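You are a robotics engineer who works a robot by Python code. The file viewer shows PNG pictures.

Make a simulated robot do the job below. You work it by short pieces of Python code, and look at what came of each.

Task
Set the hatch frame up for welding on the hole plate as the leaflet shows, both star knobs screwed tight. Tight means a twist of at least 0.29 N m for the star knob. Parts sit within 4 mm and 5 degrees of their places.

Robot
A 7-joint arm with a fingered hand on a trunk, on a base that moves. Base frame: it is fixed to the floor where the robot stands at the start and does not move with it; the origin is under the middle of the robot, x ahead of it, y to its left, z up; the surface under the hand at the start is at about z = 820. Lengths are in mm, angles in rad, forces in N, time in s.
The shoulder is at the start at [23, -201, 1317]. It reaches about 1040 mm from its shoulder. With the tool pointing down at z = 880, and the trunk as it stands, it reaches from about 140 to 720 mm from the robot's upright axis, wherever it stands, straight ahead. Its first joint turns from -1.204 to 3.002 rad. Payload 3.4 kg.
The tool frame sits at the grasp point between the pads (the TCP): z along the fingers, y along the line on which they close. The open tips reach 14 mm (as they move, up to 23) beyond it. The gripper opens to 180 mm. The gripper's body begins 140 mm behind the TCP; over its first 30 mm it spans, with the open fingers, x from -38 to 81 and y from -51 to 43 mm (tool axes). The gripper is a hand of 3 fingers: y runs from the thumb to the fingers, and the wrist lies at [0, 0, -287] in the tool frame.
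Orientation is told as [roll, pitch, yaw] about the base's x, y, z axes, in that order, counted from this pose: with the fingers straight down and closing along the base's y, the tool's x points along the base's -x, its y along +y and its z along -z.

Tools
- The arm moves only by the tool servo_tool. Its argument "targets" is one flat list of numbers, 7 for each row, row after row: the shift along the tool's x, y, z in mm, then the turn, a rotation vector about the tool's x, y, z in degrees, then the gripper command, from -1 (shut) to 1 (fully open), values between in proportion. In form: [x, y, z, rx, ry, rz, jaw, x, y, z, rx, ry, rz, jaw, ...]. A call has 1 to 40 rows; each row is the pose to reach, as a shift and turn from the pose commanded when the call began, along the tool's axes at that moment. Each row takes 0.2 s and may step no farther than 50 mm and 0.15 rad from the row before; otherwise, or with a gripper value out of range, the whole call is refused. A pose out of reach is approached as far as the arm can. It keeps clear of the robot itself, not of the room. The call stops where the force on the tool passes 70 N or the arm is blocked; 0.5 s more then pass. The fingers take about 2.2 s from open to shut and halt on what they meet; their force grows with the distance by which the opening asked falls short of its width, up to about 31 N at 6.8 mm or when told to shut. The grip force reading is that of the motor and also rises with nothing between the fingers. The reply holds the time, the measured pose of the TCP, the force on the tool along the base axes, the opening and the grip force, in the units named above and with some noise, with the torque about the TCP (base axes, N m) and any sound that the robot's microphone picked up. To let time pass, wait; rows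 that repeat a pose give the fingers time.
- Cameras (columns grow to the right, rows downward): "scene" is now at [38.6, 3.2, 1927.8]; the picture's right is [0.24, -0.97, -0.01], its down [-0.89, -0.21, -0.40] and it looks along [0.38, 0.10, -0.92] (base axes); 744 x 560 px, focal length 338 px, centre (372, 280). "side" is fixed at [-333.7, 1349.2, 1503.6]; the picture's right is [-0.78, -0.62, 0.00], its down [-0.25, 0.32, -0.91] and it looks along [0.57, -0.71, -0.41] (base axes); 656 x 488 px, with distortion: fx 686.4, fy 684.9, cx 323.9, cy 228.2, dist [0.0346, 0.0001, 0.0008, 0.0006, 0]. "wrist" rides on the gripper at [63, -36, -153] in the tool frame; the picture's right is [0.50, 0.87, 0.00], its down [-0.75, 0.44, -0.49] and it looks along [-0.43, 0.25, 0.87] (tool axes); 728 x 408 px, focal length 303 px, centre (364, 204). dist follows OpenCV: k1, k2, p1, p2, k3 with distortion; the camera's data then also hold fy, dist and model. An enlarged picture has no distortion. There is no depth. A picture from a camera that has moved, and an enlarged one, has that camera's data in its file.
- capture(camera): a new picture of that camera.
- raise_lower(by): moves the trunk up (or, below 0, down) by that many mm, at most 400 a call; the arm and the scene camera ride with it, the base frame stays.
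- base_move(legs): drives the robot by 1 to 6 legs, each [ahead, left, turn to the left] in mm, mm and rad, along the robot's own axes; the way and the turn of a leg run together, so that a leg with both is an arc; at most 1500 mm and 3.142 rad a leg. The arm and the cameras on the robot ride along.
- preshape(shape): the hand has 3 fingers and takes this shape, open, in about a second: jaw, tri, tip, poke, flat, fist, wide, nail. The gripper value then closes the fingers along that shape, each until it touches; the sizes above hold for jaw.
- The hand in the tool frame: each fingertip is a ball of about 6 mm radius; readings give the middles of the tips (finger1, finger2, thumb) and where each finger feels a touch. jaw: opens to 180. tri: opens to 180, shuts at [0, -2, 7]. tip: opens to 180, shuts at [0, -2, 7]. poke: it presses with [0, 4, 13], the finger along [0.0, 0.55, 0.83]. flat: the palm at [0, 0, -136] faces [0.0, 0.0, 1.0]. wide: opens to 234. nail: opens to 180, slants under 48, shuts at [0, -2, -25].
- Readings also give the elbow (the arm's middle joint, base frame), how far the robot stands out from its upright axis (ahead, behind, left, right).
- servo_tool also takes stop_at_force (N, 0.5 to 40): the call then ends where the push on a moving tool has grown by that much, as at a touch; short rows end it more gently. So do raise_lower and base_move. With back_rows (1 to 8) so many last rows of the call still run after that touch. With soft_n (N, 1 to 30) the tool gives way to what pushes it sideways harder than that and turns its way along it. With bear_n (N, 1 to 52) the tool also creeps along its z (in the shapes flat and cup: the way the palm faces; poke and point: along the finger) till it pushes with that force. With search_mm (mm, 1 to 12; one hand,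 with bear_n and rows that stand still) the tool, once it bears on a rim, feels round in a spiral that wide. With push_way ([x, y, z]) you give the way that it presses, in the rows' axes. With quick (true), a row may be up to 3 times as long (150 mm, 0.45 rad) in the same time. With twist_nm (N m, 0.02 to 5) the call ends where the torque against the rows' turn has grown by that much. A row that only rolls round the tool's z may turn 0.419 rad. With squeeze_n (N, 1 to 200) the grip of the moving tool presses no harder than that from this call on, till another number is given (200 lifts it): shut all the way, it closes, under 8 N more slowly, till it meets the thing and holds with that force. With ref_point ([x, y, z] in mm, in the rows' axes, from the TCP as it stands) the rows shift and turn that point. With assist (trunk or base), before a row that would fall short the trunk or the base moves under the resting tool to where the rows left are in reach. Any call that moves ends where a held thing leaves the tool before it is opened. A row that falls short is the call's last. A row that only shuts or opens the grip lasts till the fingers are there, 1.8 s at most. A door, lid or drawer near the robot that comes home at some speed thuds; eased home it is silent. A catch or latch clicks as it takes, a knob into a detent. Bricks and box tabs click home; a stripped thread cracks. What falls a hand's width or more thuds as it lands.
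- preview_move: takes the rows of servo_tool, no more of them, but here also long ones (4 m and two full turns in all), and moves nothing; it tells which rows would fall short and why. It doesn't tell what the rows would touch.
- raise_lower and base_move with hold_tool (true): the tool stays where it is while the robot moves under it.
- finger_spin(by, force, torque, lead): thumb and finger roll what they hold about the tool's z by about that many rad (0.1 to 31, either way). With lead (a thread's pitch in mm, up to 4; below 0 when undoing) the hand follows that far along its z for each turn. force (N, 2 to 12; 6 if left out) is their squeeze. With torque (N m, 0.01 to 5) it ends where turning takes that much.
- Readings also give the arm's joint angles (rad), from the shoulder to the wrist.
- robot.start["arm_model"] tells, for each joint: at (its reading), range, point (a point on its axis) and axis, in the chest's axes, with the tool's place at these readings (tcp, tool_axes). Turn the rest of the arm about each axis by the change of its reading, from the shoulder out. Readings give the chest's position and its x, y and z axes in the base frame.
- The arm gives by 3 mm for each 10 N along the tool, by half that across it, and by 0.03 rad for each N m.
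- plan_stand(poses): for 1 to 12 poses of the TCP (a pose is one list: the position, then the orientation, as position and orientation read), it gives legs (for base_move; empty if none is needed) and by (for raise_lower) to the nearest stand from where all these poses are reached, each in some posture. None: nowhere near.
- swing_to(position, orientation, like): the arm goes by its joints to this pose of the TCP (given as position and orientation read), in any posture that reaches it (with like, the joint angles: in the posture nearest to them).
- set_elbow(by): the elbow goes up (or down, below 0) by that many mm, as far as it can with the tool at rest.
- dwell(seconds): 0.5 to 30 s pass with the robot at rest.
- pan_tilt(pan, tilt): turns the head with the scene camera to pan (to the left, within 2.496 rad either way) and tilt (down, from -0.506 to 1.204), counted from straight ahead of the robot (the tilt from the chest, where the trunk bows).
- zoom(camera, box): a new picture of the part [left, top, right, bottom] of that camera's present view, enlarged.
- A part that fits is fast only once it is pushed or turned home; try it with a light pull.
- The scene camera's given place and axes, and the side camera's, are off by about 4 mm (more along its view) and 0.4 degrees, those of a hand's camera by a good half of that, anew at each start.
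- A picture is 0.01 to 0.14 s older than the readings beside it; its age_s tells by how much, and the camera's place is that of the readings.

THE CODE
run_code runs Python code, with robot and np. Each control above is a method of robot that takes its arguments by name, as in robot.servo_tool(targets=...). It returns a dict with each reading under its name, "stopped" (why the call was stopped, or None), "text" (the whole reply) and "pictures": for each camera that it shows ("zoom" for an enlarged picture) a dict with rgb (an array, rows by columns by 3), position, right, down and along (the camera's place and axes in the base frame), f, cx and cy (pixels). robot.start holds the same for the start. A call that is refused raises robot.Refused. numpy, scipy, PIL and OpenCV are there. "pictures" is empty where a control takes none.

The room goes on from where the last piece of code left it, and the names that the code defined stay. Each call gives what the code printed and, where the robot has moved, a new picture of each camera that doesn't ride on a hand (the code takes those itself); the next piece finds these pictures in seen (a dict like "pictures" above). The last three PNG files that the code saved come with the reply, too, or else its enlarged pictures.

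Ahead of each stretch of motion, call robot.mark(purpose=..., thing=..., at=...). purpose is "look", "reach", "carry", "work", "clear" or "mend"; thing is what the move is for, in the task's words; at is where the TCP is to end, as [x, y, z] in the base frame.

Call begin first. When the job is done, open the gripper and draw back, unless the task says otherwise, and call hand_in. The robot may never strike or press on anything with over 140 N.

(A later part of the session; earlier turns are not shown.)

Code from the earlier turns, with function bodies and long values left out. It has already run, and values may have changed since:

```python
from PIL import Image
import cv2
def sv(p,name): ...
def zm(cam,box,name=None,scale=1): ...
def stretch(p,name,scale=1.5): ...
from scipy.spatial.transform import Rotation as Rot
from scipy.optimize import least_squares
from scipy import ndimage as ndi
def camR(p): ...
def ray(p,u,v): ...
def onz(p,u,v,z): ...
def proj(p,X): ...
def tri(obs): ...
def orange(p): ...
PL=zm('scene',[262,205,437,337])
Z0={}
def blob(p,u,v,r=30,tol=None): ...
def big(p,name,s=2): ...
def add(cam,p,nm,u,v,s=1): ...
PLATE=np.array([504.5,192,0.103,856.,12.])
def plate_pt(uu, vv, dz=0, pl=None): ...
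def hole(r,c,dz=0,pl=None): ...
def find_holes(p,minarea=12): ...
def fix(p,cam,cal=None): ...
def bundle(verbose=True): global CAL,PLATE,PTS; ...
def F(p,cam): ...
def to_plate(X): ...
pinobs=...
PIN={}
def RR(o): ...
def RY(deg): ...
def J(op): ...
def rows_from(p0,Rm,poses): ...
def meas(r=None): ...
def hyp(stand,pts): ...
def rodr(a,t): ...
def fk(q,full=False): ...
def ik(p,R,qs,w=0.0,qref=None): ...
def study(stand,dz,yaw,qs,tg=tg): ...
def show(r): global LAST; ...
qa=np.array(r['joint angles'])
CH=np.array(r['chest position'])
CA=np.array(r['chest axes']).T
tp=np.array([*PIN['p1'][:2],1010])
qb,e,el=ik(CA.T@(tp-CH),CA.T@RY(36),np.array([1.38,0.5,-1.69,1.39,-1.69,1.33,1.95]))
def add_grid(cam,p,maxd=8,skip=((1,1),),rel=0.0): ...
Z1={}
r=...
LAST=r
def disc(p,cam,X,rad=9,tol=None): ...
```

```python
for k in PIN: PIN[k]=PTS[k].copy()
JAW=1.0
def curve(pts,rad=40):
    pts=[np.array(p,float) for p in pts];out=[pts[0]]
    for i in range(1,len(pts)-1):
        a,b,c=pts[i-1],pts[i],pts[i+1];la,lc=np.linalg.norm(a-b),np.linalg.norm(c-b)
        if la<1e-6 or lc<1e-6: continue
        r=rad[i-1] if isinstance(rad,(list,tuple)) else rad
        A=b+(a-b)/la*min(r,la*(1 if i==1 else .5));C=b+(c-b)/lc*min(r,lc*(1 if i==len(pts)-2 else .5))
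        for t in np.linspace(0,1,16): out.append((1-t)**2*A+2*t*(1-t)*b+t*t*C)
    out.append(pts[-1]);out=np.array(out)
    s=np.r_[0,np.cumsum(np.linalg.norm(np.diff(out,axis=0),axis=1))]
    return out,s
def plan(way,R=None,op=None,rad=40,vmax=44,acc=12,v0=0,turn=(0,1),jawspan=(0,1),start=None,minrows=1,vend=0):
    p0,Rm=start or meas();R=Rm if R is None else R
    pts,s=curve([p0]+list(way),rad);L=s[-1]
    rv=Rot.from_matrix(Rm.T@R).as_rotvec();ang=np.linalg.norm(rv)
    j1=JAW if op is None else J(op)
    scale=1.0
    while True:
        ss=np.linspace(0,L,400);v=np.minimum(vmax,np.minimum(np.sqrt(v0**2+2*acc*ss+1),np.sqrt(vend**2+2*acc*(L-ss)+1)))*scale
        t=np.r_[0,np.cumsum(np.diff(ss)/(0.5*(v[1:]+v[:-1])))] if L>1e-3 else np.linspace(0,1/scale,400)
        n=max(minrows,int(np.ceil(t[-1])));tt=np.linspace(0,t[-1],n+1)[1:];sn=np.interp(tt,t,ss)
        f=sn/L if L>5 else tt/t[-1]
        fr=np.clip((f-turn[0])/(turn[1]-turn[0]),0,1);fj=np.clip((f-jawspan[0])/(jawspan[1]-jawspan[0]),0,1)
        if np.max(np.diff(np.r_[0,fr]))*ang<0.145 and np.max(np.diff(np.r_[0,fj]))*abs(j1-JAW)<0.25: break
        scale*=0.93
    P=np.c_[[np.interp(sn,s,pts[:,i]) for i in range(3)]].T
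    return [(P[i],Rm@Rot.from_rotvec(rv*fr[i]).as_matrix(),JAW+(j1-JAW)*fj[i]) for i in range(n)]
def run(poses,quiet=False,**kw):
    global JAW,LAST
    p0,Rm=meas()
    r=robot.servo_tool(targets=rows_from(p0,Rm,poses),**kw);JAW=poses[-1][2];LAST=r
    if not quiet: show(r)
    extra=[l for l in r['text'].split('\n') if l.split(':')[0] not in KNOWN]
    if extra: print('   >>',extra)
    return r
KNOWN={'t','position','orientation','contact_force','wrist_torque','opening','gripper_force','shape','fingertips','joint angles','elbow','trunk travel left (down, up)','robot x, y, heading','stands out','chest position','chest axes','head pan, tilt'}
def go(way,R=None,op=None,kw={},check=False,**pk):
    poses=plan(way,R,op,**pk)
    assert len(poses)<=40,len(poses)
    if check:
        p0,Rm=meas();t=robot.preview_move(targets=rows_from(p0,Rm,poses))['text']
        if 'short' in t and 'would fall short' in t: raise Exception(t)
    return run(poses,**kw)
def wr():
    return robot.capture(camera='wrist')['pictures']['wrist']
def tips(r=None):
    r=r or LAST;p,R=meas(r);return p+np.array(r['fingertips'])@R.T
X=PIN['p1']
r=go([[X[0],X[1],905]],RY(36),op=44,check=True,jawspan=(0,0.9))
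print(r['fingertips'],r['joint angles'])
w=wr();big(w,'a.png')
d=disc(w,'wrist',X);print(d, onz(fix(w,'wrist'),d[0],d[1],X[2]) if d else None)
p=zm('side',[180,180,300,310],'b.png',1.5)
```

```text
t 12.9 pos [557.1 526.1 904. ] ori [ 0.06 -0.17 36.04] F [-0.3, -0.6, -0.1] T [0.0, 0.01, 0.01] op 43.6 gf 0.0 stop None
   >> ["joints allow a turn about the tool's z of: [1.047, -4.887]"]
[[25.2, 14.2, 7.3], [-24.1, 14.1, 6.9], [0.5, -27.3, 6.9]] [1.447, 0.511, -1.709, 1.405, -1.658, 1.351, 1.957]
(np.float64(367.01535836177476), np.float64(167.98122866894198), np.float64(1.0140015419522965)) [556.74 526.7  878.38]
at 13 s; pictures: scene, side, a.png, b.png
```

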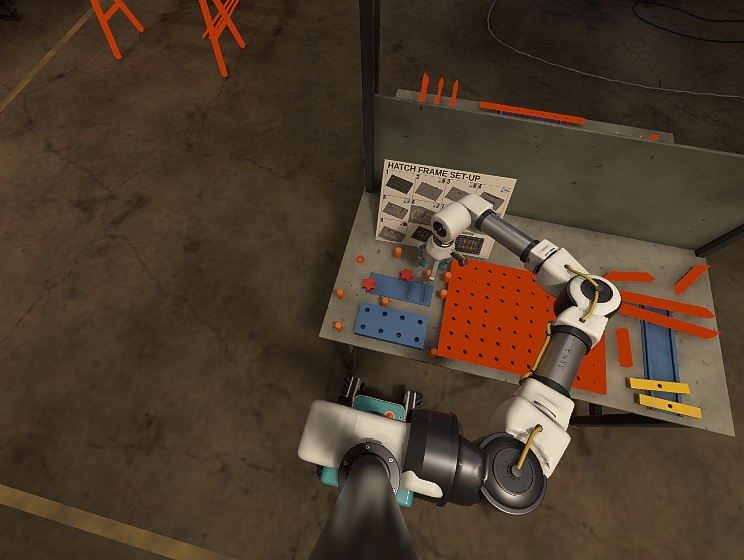

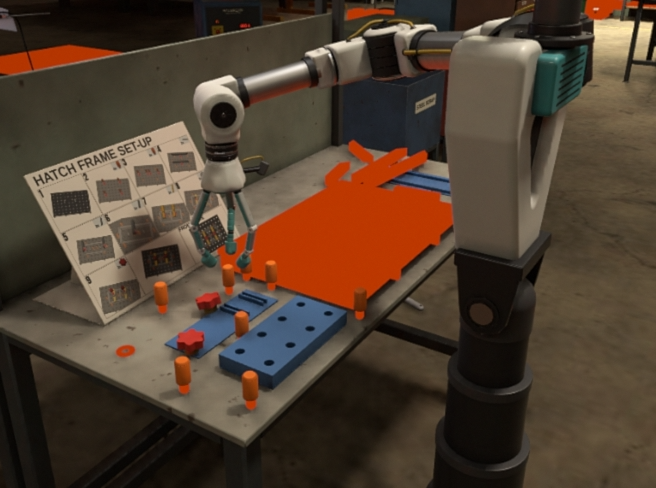

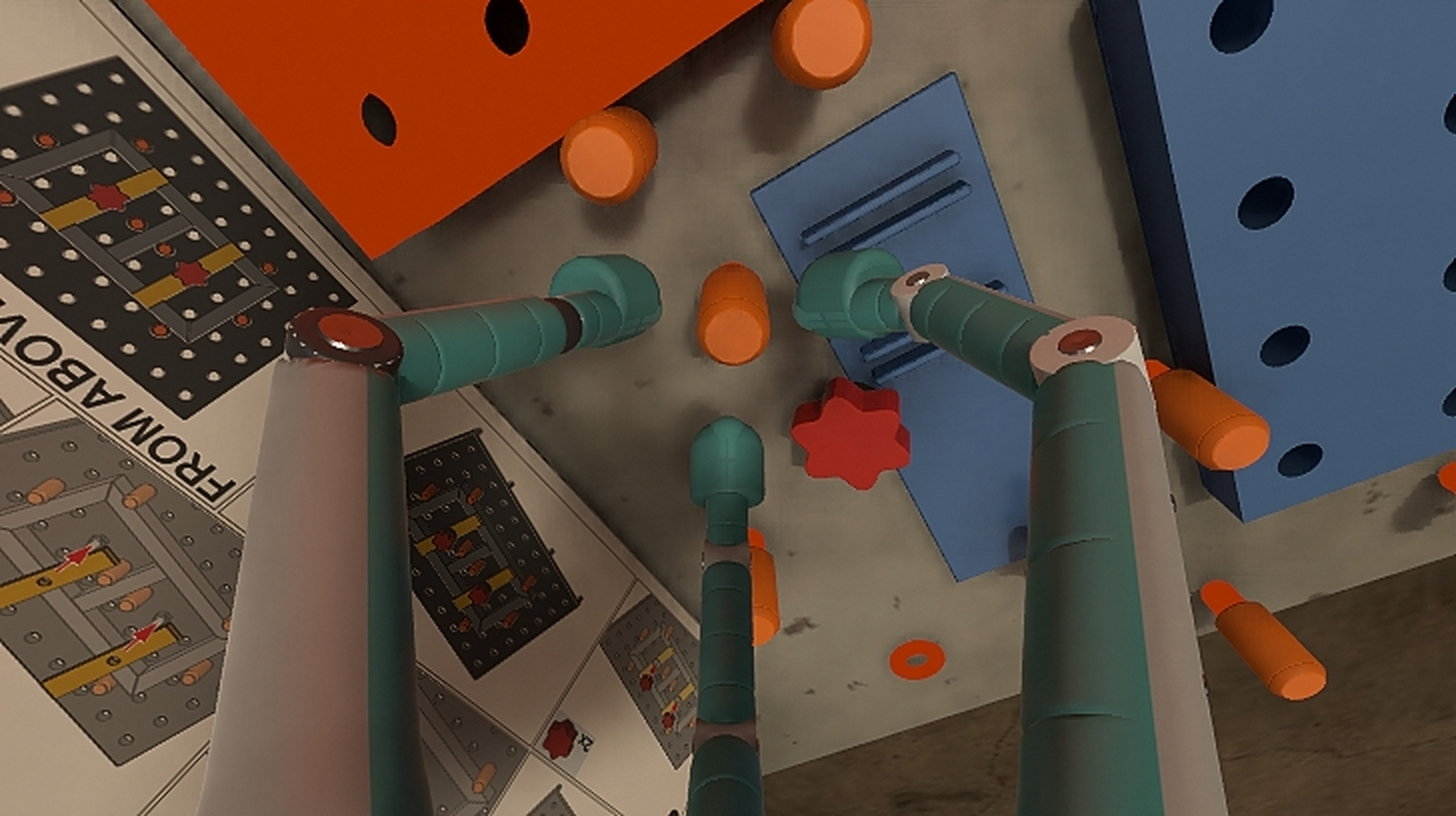

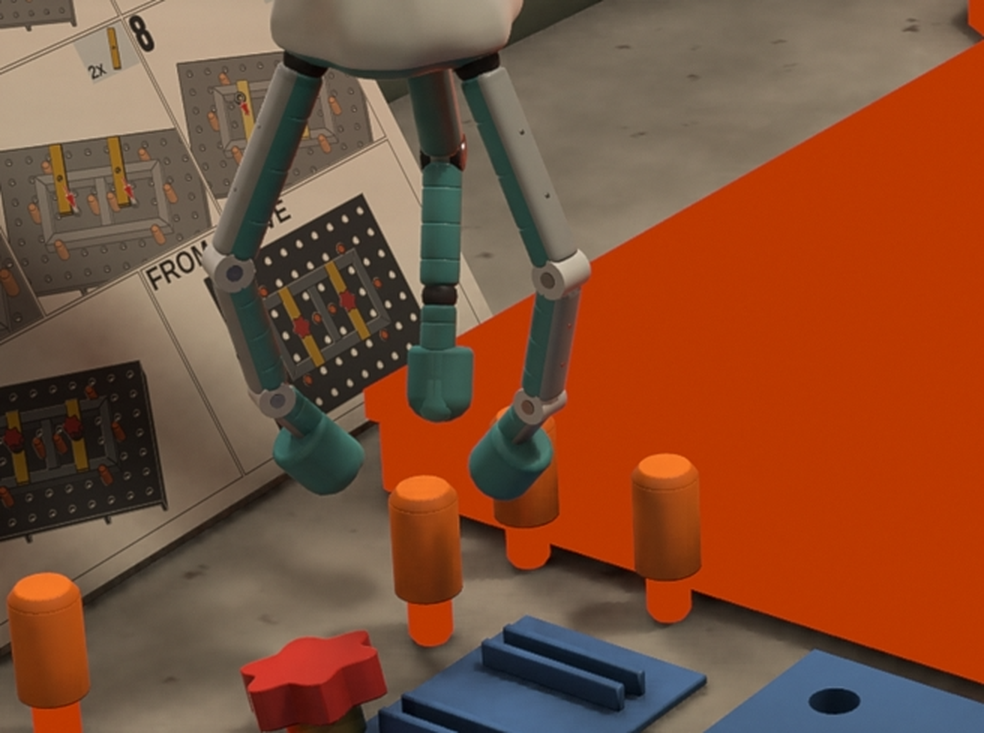

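```python
KNOWN.add("joints allow a turn about the tool's z of")
ps=fix(p,'side');P0,Rm=meas()
def onplane(q,u,v,dirn):
    n=Rm@np.cross(dirn,[0,0,1]);d=ray(q,u,v);o=np.array(q['position']);X=o+d*((P0-o)@n)/(d@n);t=Rm.T@(X-P0);return round(t@dirn,1),round(t[2],1)
f2=np.array([-.866,.5,0]);f1=np.array([.866,.5,0])
for nm,uv in dict(base=(305,62),j1=(233,272),j2=(277,401),tipin=(364,463),bottom=(324,494),out=(275,455),top_in=(325,410)).items(): print('f2',nm,onplane(ps,uv[0]/1.5,uv[1]/1.5,f2))
for nm,uv in dict(base=(478,66),j1=(560,272),j2=(540,403),tipin=(470,470),bottom=(500,499),out=(551,462)).items(): print('f1',nm,onplane(ps,uv[0]/1.5,uv[1]/1.5,f1))
def add_pins(cam,p,keys):
    for k in keys:
        d=disc(p,cam,PIN[k])
        if d and 0.85<d[2]<1.15:
            X=onz(fix(p,cam),d[0],d[1],PIN[k][2]);print(cam,k,np.round(d,2),X[:2]-PIN[k][:2]);add(cam,p,k,d[0],d[1])
add_pins('wrist',w,['p1','p2','p3','p4','p6']);add_grid('wrist',w)
bundle()
for k in PIN: print(k,PTS[k],PTS[k]-PIN[k])
zw=zm('wrist',[270,110,470,270],'a.png',2)
q=fix(zw,'wrist');print(proj(q,tips())*2)
```

```text
f2 base (np.float64(32.8), np.float64(-138.6))
f2 j1 (np.float64(62.4), np.float64(-69.1))
f2 j2 (np.float64(50.7), np.float64(-18.8))
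f2 tipin (np.float64(21.6), np.float64(11.5))
f2 bottom (np.float64(36.6), np.float64(20.0))
f2 out (np.float64(52.8), np.float64(1.2))
f2 top_in (np.float64(34.2), np.float64(-11.7))
f1 base (np.float64(33.0), np.float64(-138.5))
f1 j1 (np.float64(63.7), np.float64(-72.1))
f1 j2 (np.float64(52.9), np.float64(-21.0))
f1 tipin (np.float64(20.6), np.float64(13.4))
f1 bottom (np.float64(33.4), np.float64(21.1))
f1 out (np.float64(56.5), np.float64(0.3))
wrist p1 [367.02 167.98   1.01] [ 0.29 -1.25]
wrist p2 [300.35  80.89   0.97] [ 0.5  -1.26]
wrist p4 [620.11 223.27   0.95] [ 0.82 -2.05]
wrist holes 1 of 2 [ 0.2  -0.94] [0. 0.]
scene [ 3.84 -2.56  3.01] [-0.    0.1   0.19]
side [-0.41  1.23  0.64] [ 0.19 -0.16  0.15]
wrist [-0.13  0.67 -0.45] [-0.18  0.07  0.18]
plate [505.12 189.55   0.11 854.4   12.  ] 6.089749937363924
[('scene', 13, np.float64(0.08), np.float64(0.22)), ('side', 12, np.float64(0.13), np.float64(0.47)), ('scene', 10, np.float64(0.22), np.float64(0.92)), ('side', 10, np.float64(0.13), np.float64(0.61)), ('wrist', 17, np.float64(0.28), np.float64(1.05)), ('scene', 67, np.float64(0.06), np.float64(0.26)), ('wrist', 62, np.float64(0.14), np.float64(0.53)), ('scene', 49, np.float64(0.12), np.float64(0.63)), ('scene', 5, np.float64(0.14), np.float64(0.33)), ('scene', 8, np.float64(0.09), np.float64(0.35)), ('wrist', 8, np.float64(0.35), np.float64(0.6)), ('side', 3, np.float64(0.23), np.float64(0.44)), ('side', 2, np.float64(0.06), np.float64(0.1)), ('wrist', 4, np.float64(0.63), np.float64(1.0))]
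p0 [603.31 656.64 877.7 ] [-0.05  0.27 -0.8 ]
p1 [556.44 528.14 877.54] [-0.    0.18 -0.84]
p2 [569.28 465.81 877.47] [ 0.03  0.12 -0.82]
p3 [501.93 463.17 877.5 ] [-0.07  0.27 -0.76]
p4 [409.94 638.93 877.65] [ 0.    0.21 -0.88]
p5 [386.36 791.61 878.09] [-0.04  0.24 -0.83]
p6 [278.07 753.82 878.15] [-0.07  0.24 -0.75]
p7 [299.16 441.21 877.59] [-0.08  0.2  -0.68]
[[931.91 227.49]
 [703.78 559.56]
 [489.71 233.14]]
at 13 s; pictures: a.png
```

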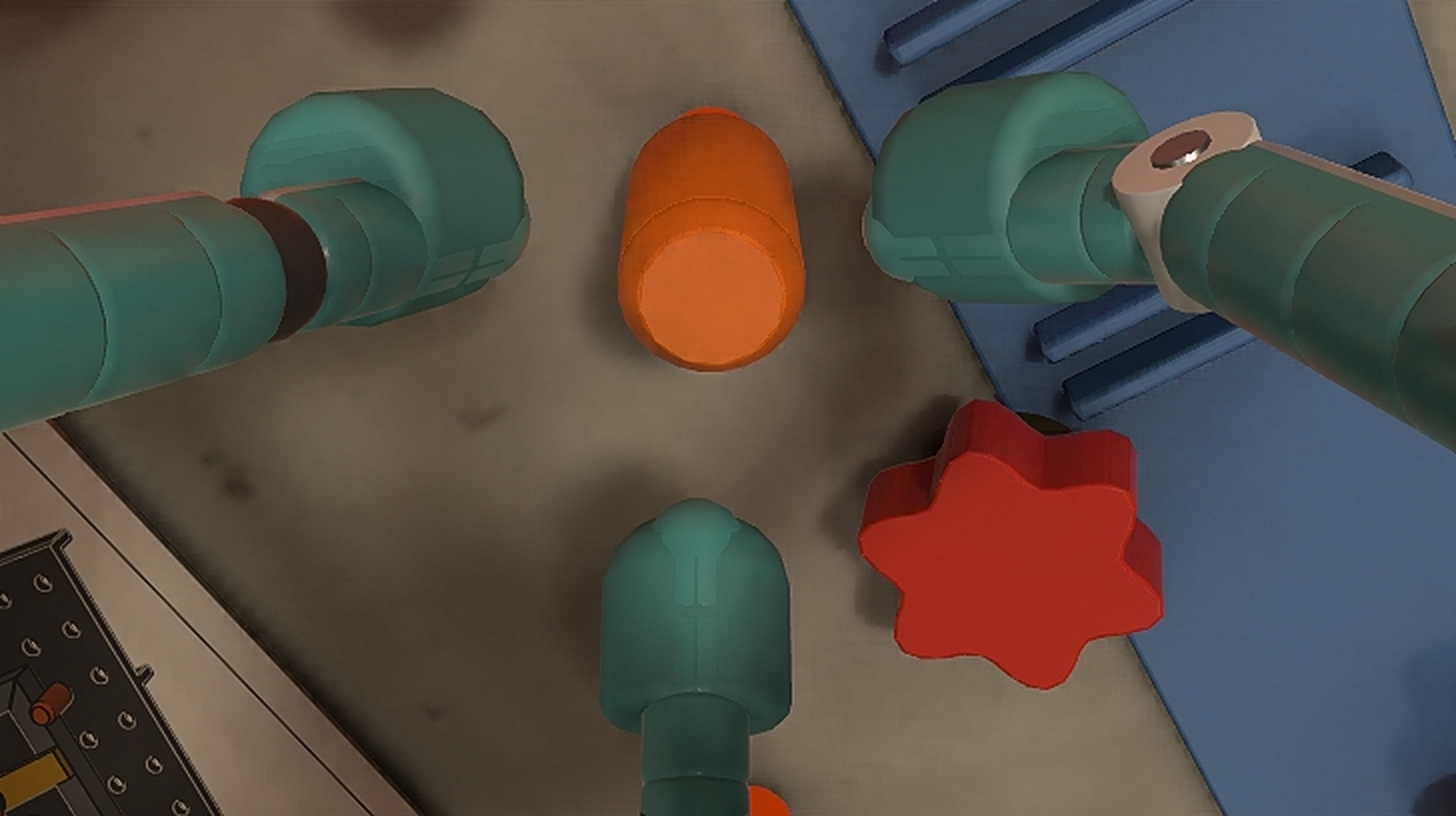

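```python
for k in PIN: PIN[k]=PTS[k].copy()
X=PIN['p1']
poses=plan([[X[0],X[1]-0.3,890],[X[0],X[1]-0.3,872]],RY(36),op=38,vmax=15,acc=6)
poses.append((poses[-1][0],poses[-1][1],-1.0))
r=run(poses,squeeze_n=15)
print(r['fingertips'],tips())
zw=zm('wrist',[270,110,470,270],'a.png',1.5)
p=zm('side',[185,215,275,300],'b.png',2)
```

```text
t 15.8 pos [554.6 528.2 871.1] ori [-0.06  0.34 35.98] F [0.2, 0.1, 0.3] T [-0.01, 0.01, -0.02] op 21.9 gf 15.0 stop None
   >> ['touch: [[9.9, 7.8, 5.7], [-10.6, 7.8, 6.4], [0.5, -10.5, 6.3]]']
[[13.1, 9.6, 6.0], [-14.2, 9.1, 6.0], [0.3, -13.9, 6.7]] [[538.33 528.25 865.17]
 [560.72 543.88 865.01]
 [562.5  516.75 864.42]]
at 16 s; pictures: scene, side, a.png, b.png
```

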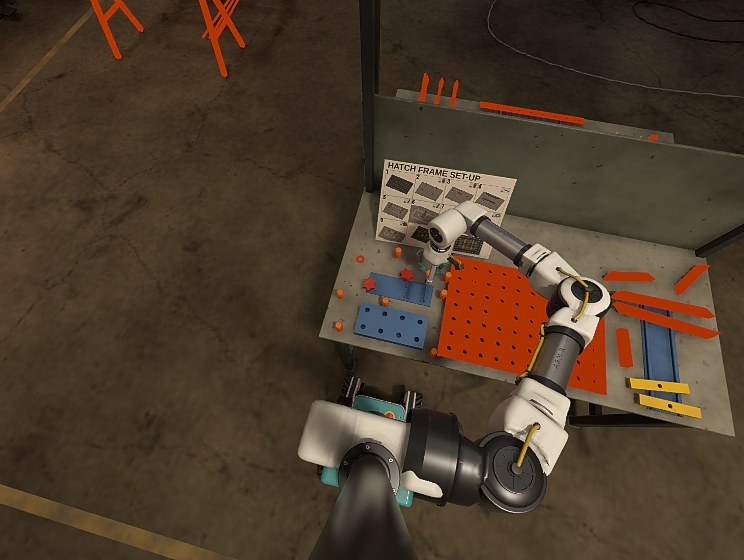

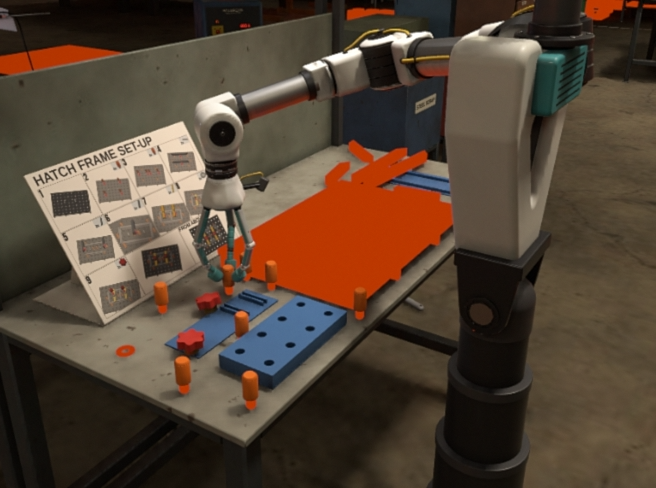

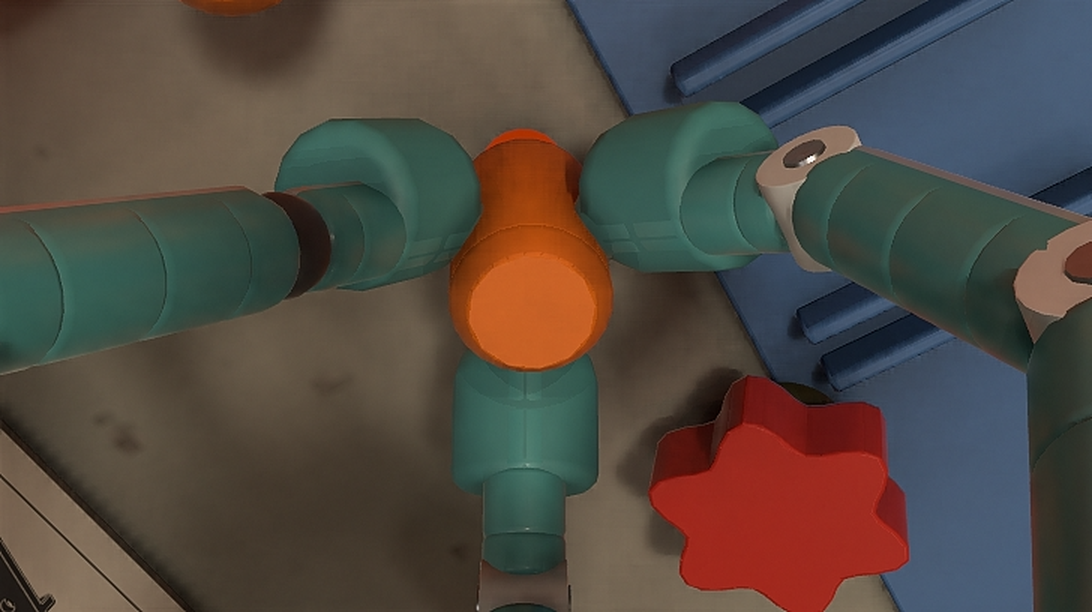

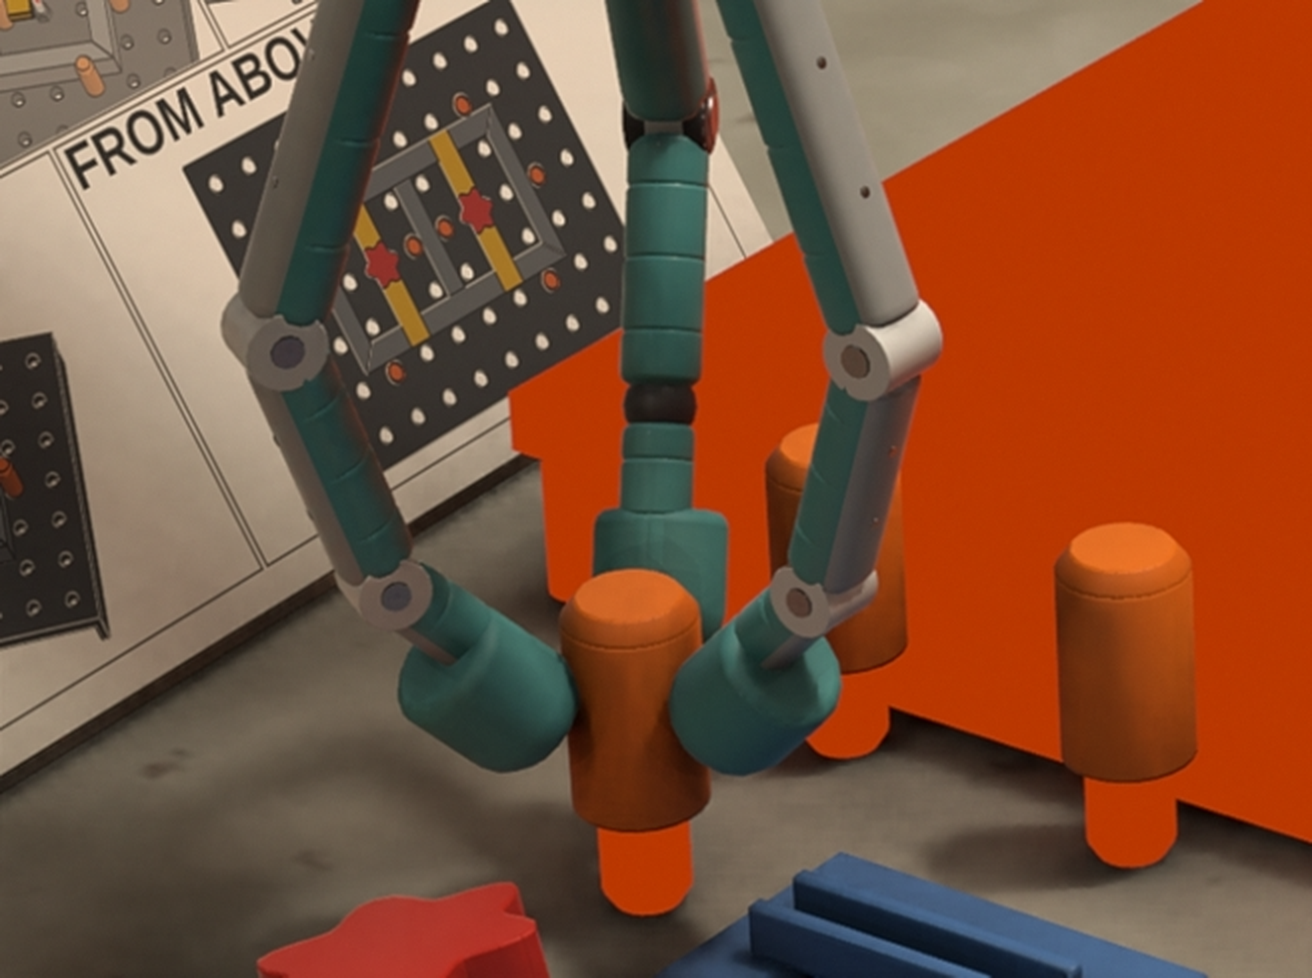

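```python
def grip_c(r=None):
    r=r or LAST;f=np.array(r['fingertips'])[:,:2]
    A=2*(f[1:]-f[0]);b=(f[1:]**2).sum(1)-(f[0]**2).sum();return np.linalg.solve(A,b)
gc=grip_c();print(gc)
H=hole(1,2);P0,Rm=meas();PINLEN=P0[2]-(PIN['p1'][2]-60);print(H,PINLEN)
robot.mark(purpose='carry',thing='stop pin',at=[float(H[0]),float(H[1]),float(H[2]+PINLEN-20)])
T=H-RY(36)@np.r_[gc,0];T[2]=H[2]+PINLEN+8
r=go([[P0[0],P0[1],975],[T[0],T[1],975],T],RY(36),rad=[35,35],check=True)
print(r['fingertips'],grip_c(),T)
w=wr();big(w,'a.png');add_grid('wrist',w,skip=((1,1),(1,2)))
p=zm('side',[250,160,350,260],'b.png',2)
q=fix(p,'side');P0,Rm=meas()
print(proj(q,[P0+Rm@np.r_[grip_c(),PINLEN-20],P0+Rm@np.r_[grip_c(),PINLEN-60]])*2)
```

```text
[-0.41  1.72]
[591.29 324.45 860.4 ] 53.55902406476662
t 18.7 pos [592.9 321.3 923.2] ori [-0.06  0.06 36.04] F [0.1, -0.3, -1.4] T [0.02, -0.02, -0.01] op 21.9 gf 15.2 stop None
   >> ['touch: [[10.6, 7.3, 5.8], [-11.3, 7.2, 6.3], [-0.3, -9.5, 6.1]]']
[[13.0, 8.4, 6.3], [-14.2, 9.1, 6.0], [0.3, -13.9, 6.7]] [-0.79  1.49] [591.98 322.82 921.96]
wrist holes 10 of 11 [0.65 0.36] [0.14 0.08]
[[493.08 619.36]
 [489.14 455.51]]
at 19 s; pictures: scene, side, a.png, b.png
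```

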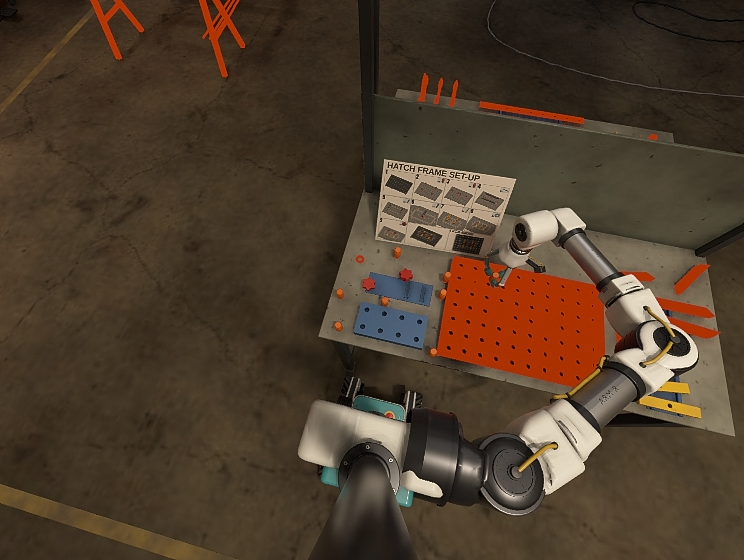

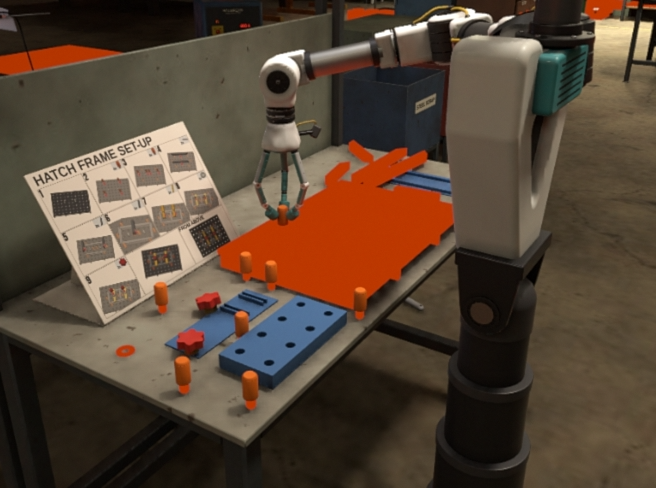

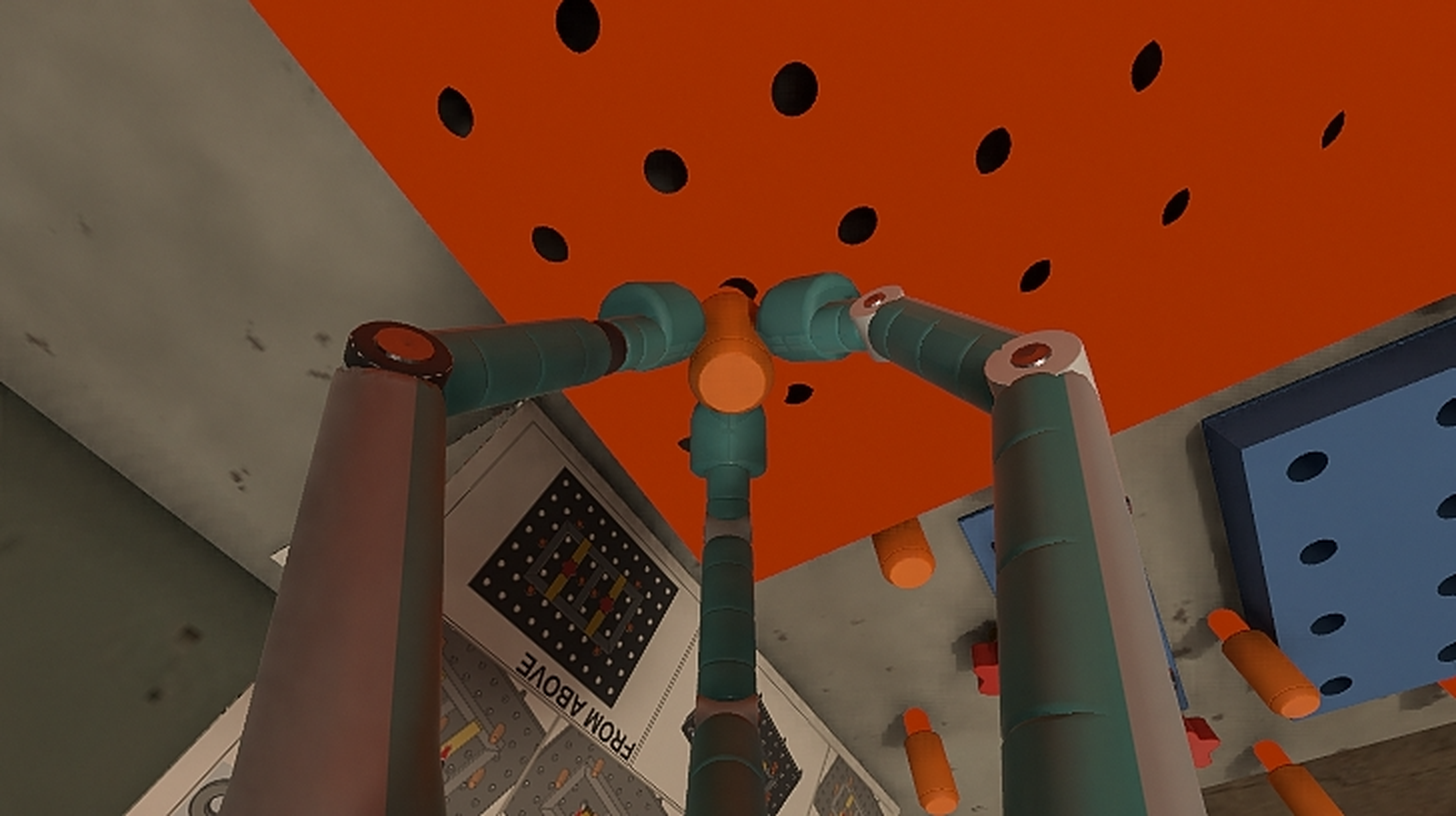

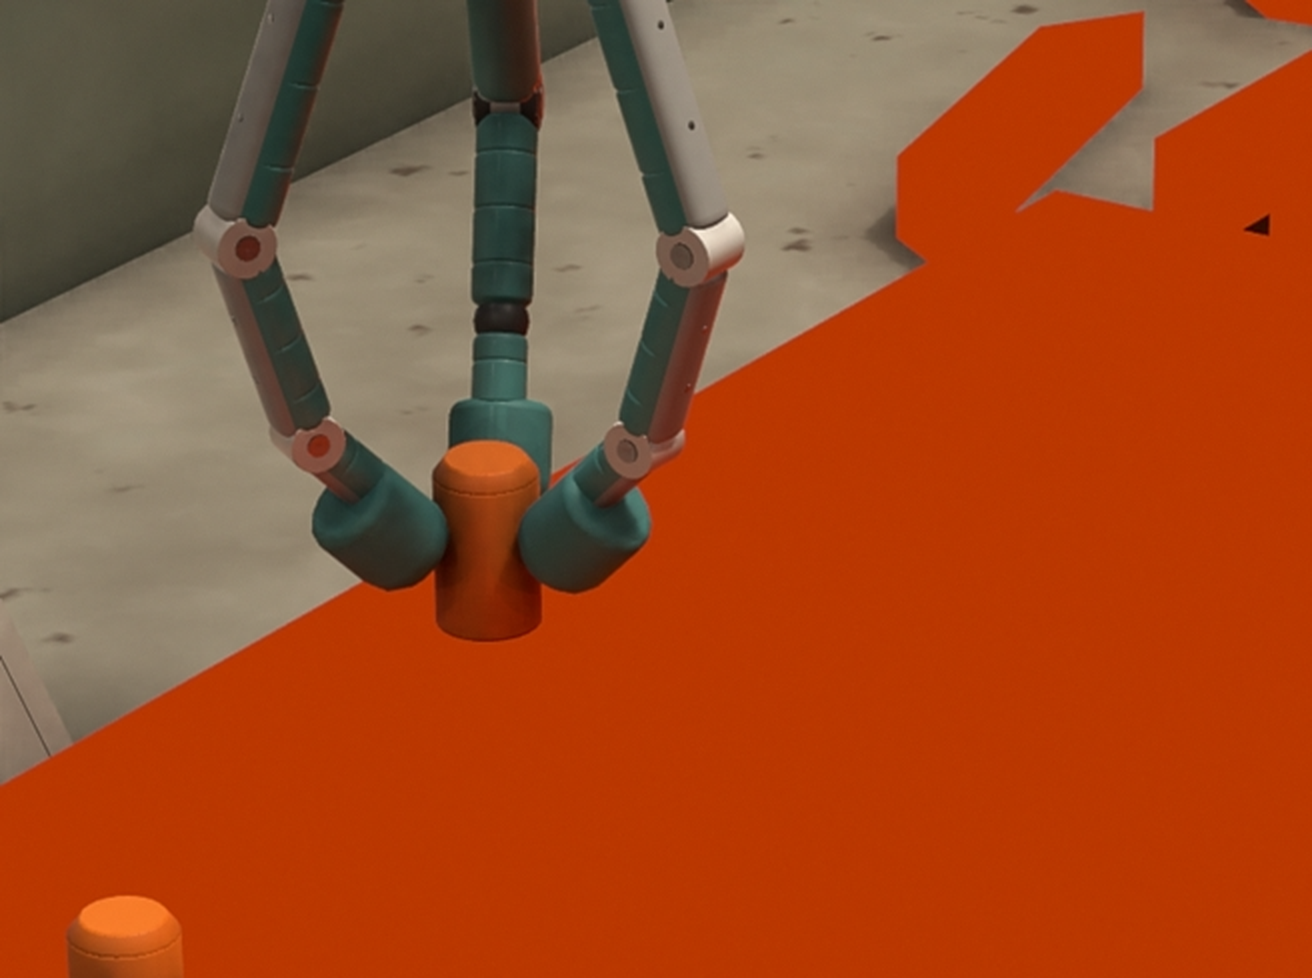

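```python
P0,Rm=meas();T=H+[0.65,0.36,0]-Rm@np.r_[grip_c(),0]
zs=H[2]+PINLEN
r=go([[T[0],T[1],zs+4],[T[0],T[1],zs-23]],RY(36),rad=3,vmax=5,acc=4,kw=dict(stop_at_force=8))
print('expected seat z',zs-20,r['fingertips'])
zw=zm('wrist',[270,110,470,270],'a.png',1.2)
p=zm('side',[250,170,350,270],'b.png',1.5)
```

```text
t 20.7 pos [591.2 324.1 893.2] ori [ 0.06  0.06 36.04] F [-2.8, -0.5, 2.7] T [0.02, 0.04, -0.01] op 21.9 gf 14.5 stop None
   >> ['touch: [[9.6, 7.2, 5.8], [-11.1, 7.2, 5.5], [0.6, -10.9, 5.9]]']
expected seat z 893.9597734681253 [[13.0, 8.4, 6.3], [-14.2, 9.1, 6.0], [0.3, -13.9, 6.7]]
at 21 s; pictures: scene, side, a.png, b.png
```

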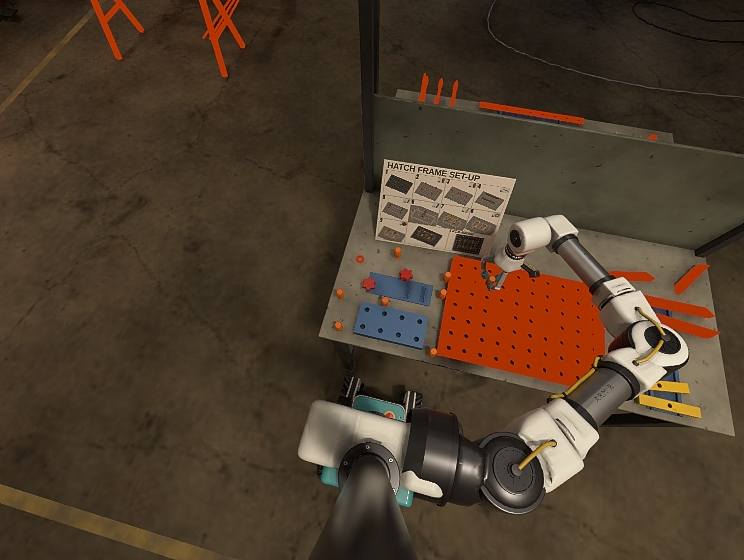

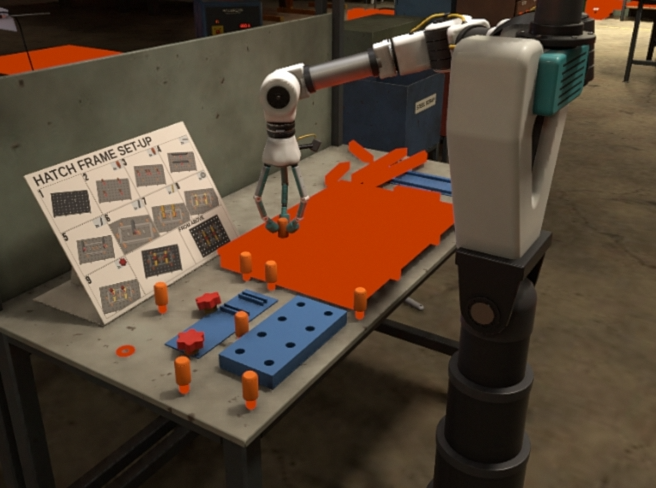

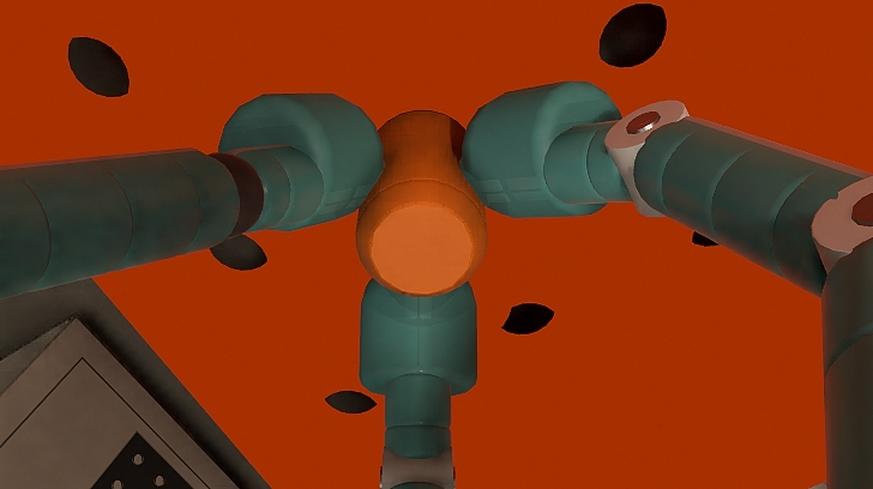

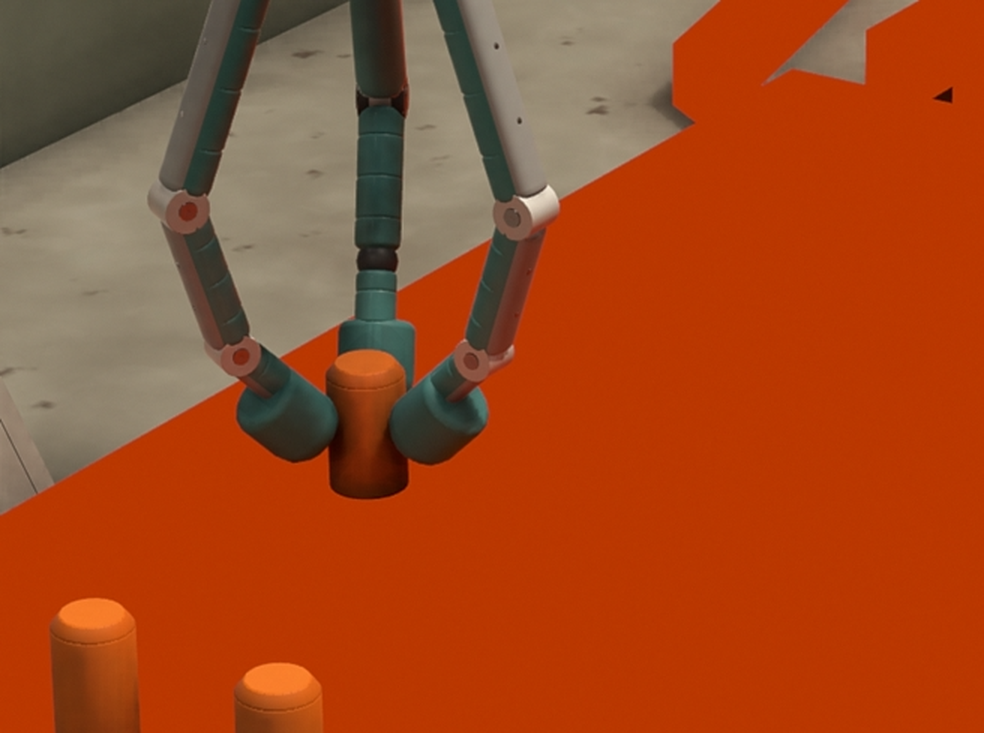

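```python
def zoom_at(cam,X,half,base=None,name=None,scale=1):
    b=base or robot.capture(camera=cam)['pictures'][cam]
    c=proj(fix(b,cam),X)[0];h,w_=b['rgb'].shape[:2]
    return zm(cam,[max(0,c[0]-half),max(0,c[1]-half*h/w_),min(w_,c[0]+half),min(h,c[1]+half*h/w_)],name,scale)
H11=hole(1,1)
WV=[('scene',PL),('scene',Z1['sc_wash']),('wrist',Z1['w']),('wrist',w),('wrist',zoom_at('wrist',H11,60)),('scene',zoom_at('scene',H11,30))]
def rect(cam,p,X,half=30,res=8,z=None):
    q=fix(p,cam);g=np.arange(-half*res,half*res)/res
    U,V=np.meshgrid(g,-g);uv=to_plate(X)
    c,s=np.cos(PLATE[2]),np.sin(PLATE[2]);U=U+uv[0];V=V+uv[1]
    Pw=np.c_[(PLATE[0]+V*c+U*s).ravel(),(PLATE[1]+V*s-U*c).ravel(),np.full(U.size,X[2] if z is None else z)]
    px=proj(q,Pw)-0.5
    return cv2.remap(p['rgb'],px[:,0].reshape(U.shape).astype(np.float32),px[:,1].reshape(U.shape).astype(np.float32),cv2.INTER_CUBIC)
def views(WV,name):
    ims=[]
    for cam,p in WV:
        im=rect(cam,p,H11,20,10).copy();q=fix(p,cam)
        d=H11-q['position'];sh=to_plate(H11+d/d[2]*12)-to_plate(H11)
        cv2.circle(im,(200,200),81,(255,255,255),1);cv2.circle(im,(int(200+sh[0]*10),int(200-sh[1]*10)),81,(0,255,255),1)
        ims.append(im);print(cam,to_plate(q['position'])-to_plate(H11),q['position'][2]-H11[2])
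    while len(ims)%3: ims.append(ims[0]*0)
    Image.fromarray(np.vstack([np.hstack(ims[i:i+3]) for i in range(0,len(ims),3)])).save(name)
views(WV,'a.png')
```

```text
scene [ 314.14 -579.63] 1065.627128312737
scene [-227.4  -529.93] 1065.6275193154356
wrist [ 145.96 -283.  ] 456.6216522933395
wrist [115.75 -33.9 ] 215.62182557610583
wrist [113.83 -34.9 ] 185.6223034698313
scene [-228.14 -529.35] 1072.7252398392548
at 21 s; pictures: a.png
```

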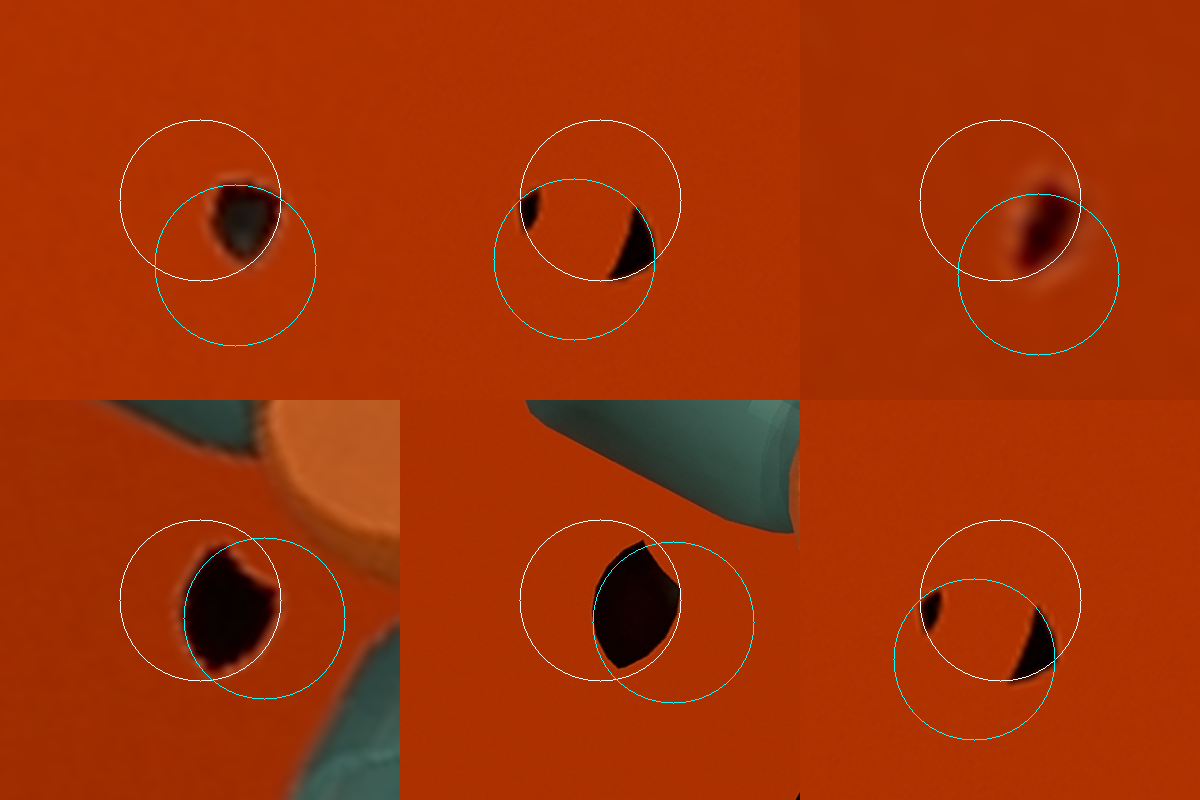

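```python
def to_p3(X):
    X=np.atleast_2d(X);c,s=np.cos(PLATE[2]),np.sin(PLATE[2]);d=X-H11
    return np.c_[d[:,0]*s-d[:,1]*c,d[:,0]*c+d[:,1]*s,d[:,2]]
def from_p3(x):
    c,s=np.cos(PLATE[2]),np.sin(PLATE[2]);return H11+np.array([x[1]*c+x[0]*s,x[1]*s-x[0]*c,x[2]])
def samples(cam,p,rc=(1,1),res=2.5,m=0.9):
    q=fix(p,cam);Hc=hole(*rc);im=rect(cam,p,Hc,10,10).astype(float);o=to_p3(q['position'])[0];hc=to_p3(Hc)[0]
    g=np.arange(-100,100)/10;U,V=np.meshgrid(g,-g);st=int(10/res)
    U=U[::st,::st].ravel();V=V[::st,::st].ravel();col=im[::st,::st].reshape(-1,3)
    P=np.c_[U,V,0*U]+hc;D=P-o;D/=np.linalg.norm(D,axis=1)[:,None]
    B=P+D*(-12/D[:,2:3])-hc
    ins=(np.hypot(U,V)<8.1-m)&(np.hypot(B[:,0],B[:,1])<8.1-m)
    green=col[:,1]>col[:,0]*1.15
    cov=col[:,0]>125;free=col[:,0]<85
    k=ins&(cov|free)&~(green&(col[:,1]>30))
    return P[k],D[k],cov[k]
def wsd(x,P,D,ro=16.5,ri=6.5,th=2.5):
    c=x[:3];n=np.array([np.cos(x[3])*np.cos(x[4]),np.sin(x[3])*np.cos(x[4]),np.sin(x[4])])
    dn=D@n;dn=np.where(np.abs(dn)<1e-3,1e-3,dn);rs=[]
    pts=[]
    for off in (-th/2,th/2):
        t=((c+n*off-P)@n)/dn;pts.append(P+D*t[:,None]-c-n*off)
    a,b=pts;ab=b-a;tt=np.clip(-(a*ab).sum(1)/((ab*ab).sum(1)+1e-9),0,1)
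    rmin=np.linalg.norm(a+ab*tt[:,None],axis=1);rmax=np.maximum(np.linalg.norm(a,axis=1),np.linalg.norm(b,axis=1))
    return np.maximum(rmin-ro,ri-rmax)*np.sqrt(np.abs(dn))
def wfit(S,n=150,seed=0):
    P=np.vstack([s[0] for s in S]);D=np.vstack([s[1] for s in S]);C=np.concatenate([s[2] for s in S])
    def res(x):
        d=wsd(x,P,D);e=np.where(C,np.maximum(d+0.1,0),np.maximum(-d+0.1,0))
        low=x[2]-16.5*abs(np.cos(x[4]))-1.25*abs(np.sin(x[4]))
        return np.r_[e,max(low,0)*2,max(-4-low,0)*2]
    rng=np.random.default_rng(seed);out=[]
    for i in range(n):
        el=rng.uniform(-1.5,1.5)*(i%2);x0=np.r_[rng.uniform(-20,20,2),16.5*np.cos(el),rng.uniform(0,np.pi),el]
        s=least_squares(res,x0,x_scale=[1,1,1,.1,.1],max_nfev=40);out.append((s.cost,s.x))
    out.sort(key=lambda t:t[0]);last=None;k=0
    for c,x in out:
        if last is None or np.abs(x-last).max()>0.5:
            print(round(c,2),x[:3],np.degrees(x[3:]));last=x;k+=1
            if k>9: break
    return out[0][1]
SW=[samples(*WV[i]) for i in (0,1,3,4,5)]
print([(len(s[2]),s[2].sum()) for s in SW])
xw=wfit(SW)
```

```text
[(359, np.int64(191)), (439, np.int64(379)), (411, np.int64(37)), (349, np.int64(5)), (442, np.int64(387))]
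45.67 [ 7.89 -4.03  5.26] [ 62.66 -68.1 ]
45.67 [ 7.89 -4.03  5.26] [ 242.67 -111.9 ]
45.67 [ 7.89 -4.03  5.26] [242.67  68.1 ]
45.88 [ 8.02 -3.76  4.09] [ 90.6  -64.69]
45.88 [ 8.02 -3.76  4.09] [-89.4   64.69]
298.26 [-8.89 -3.71 13.79] [110.56 -17.31]
302.94 [ -4.69 -10.02  16.32] [133.15   0.15]
308.03 [-13.5   -0.68   4.36] [74.74 62.75]
308.03 [-13.5   -0.68   4.36] [-105.26  117.25]
308.03 [-13.5   -0.68   4.36] [74.73 62.75]
at 21 s; pictures: none, as the robot has not moved
```

```python
P=np.vstack([s[0] for s in SW]);D=np.vstack([s[1] for s in SW]);C=np.concatenate([s[2] for s in SW])
def res(x):
    d=wsd(np.r_[x[:3],0,np.pi/2],P,D,ro=x[3],ri=x[4]);return np.where(C,np.maximum(d+0.1,0),np.maximum(-d+0.1,0))
s=least_squares(res,[-4,22,-41,16.5,6.5]);print(s.cost,s.x)
W2=from_p3(s.x[:3]);print(W2,to_plate(W2))
sc=fix(robot.start['pictures']['scene'],'scene');sd=fix(robot.start['pictures']['side'],'side')
q=fix(Z0['sc_left2'],'scene')
print('leaflet foot',to_plate(onz(q,447/2,152/2,824)),to_plate(onz(q,1480/2,226/2,824)))
q=fix(PL,'scene');print('leaflet right foot',to_plate(onz(q,428/1.5,100/1.5,822)))
for uv in [(80,689),(349,725),(720,774),(1005,811)]: print('rib',to_plate(onz(q,uv[0]/1.5,uv[1]/1.5,818.5)))
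p=zm('scene',[360,140,560,290],'a.png',1.7)
p=zm('side',[190,200,340,310],'b.png',1.7)
p=zm('side',[310,230,460,340],'c.png',1.7)
```

```text
44.121079920709285 [ -3.87  19.06 -38.54  15.12   6.14]
[604.53 380.04 821.86] [-178.87  119.06]
leaflet foot [-549.86  198.54] [-210.6   214.78]
leaflet right foot [-129.98  217.4 ]
rib [-247.57 -173.43]
rib [ -99.69 -173.83]
rib [ 100.51 -174.03]
rib [ 251.47 -173.83]
at 21 s; pictures: a.png, b.png, c.png
```

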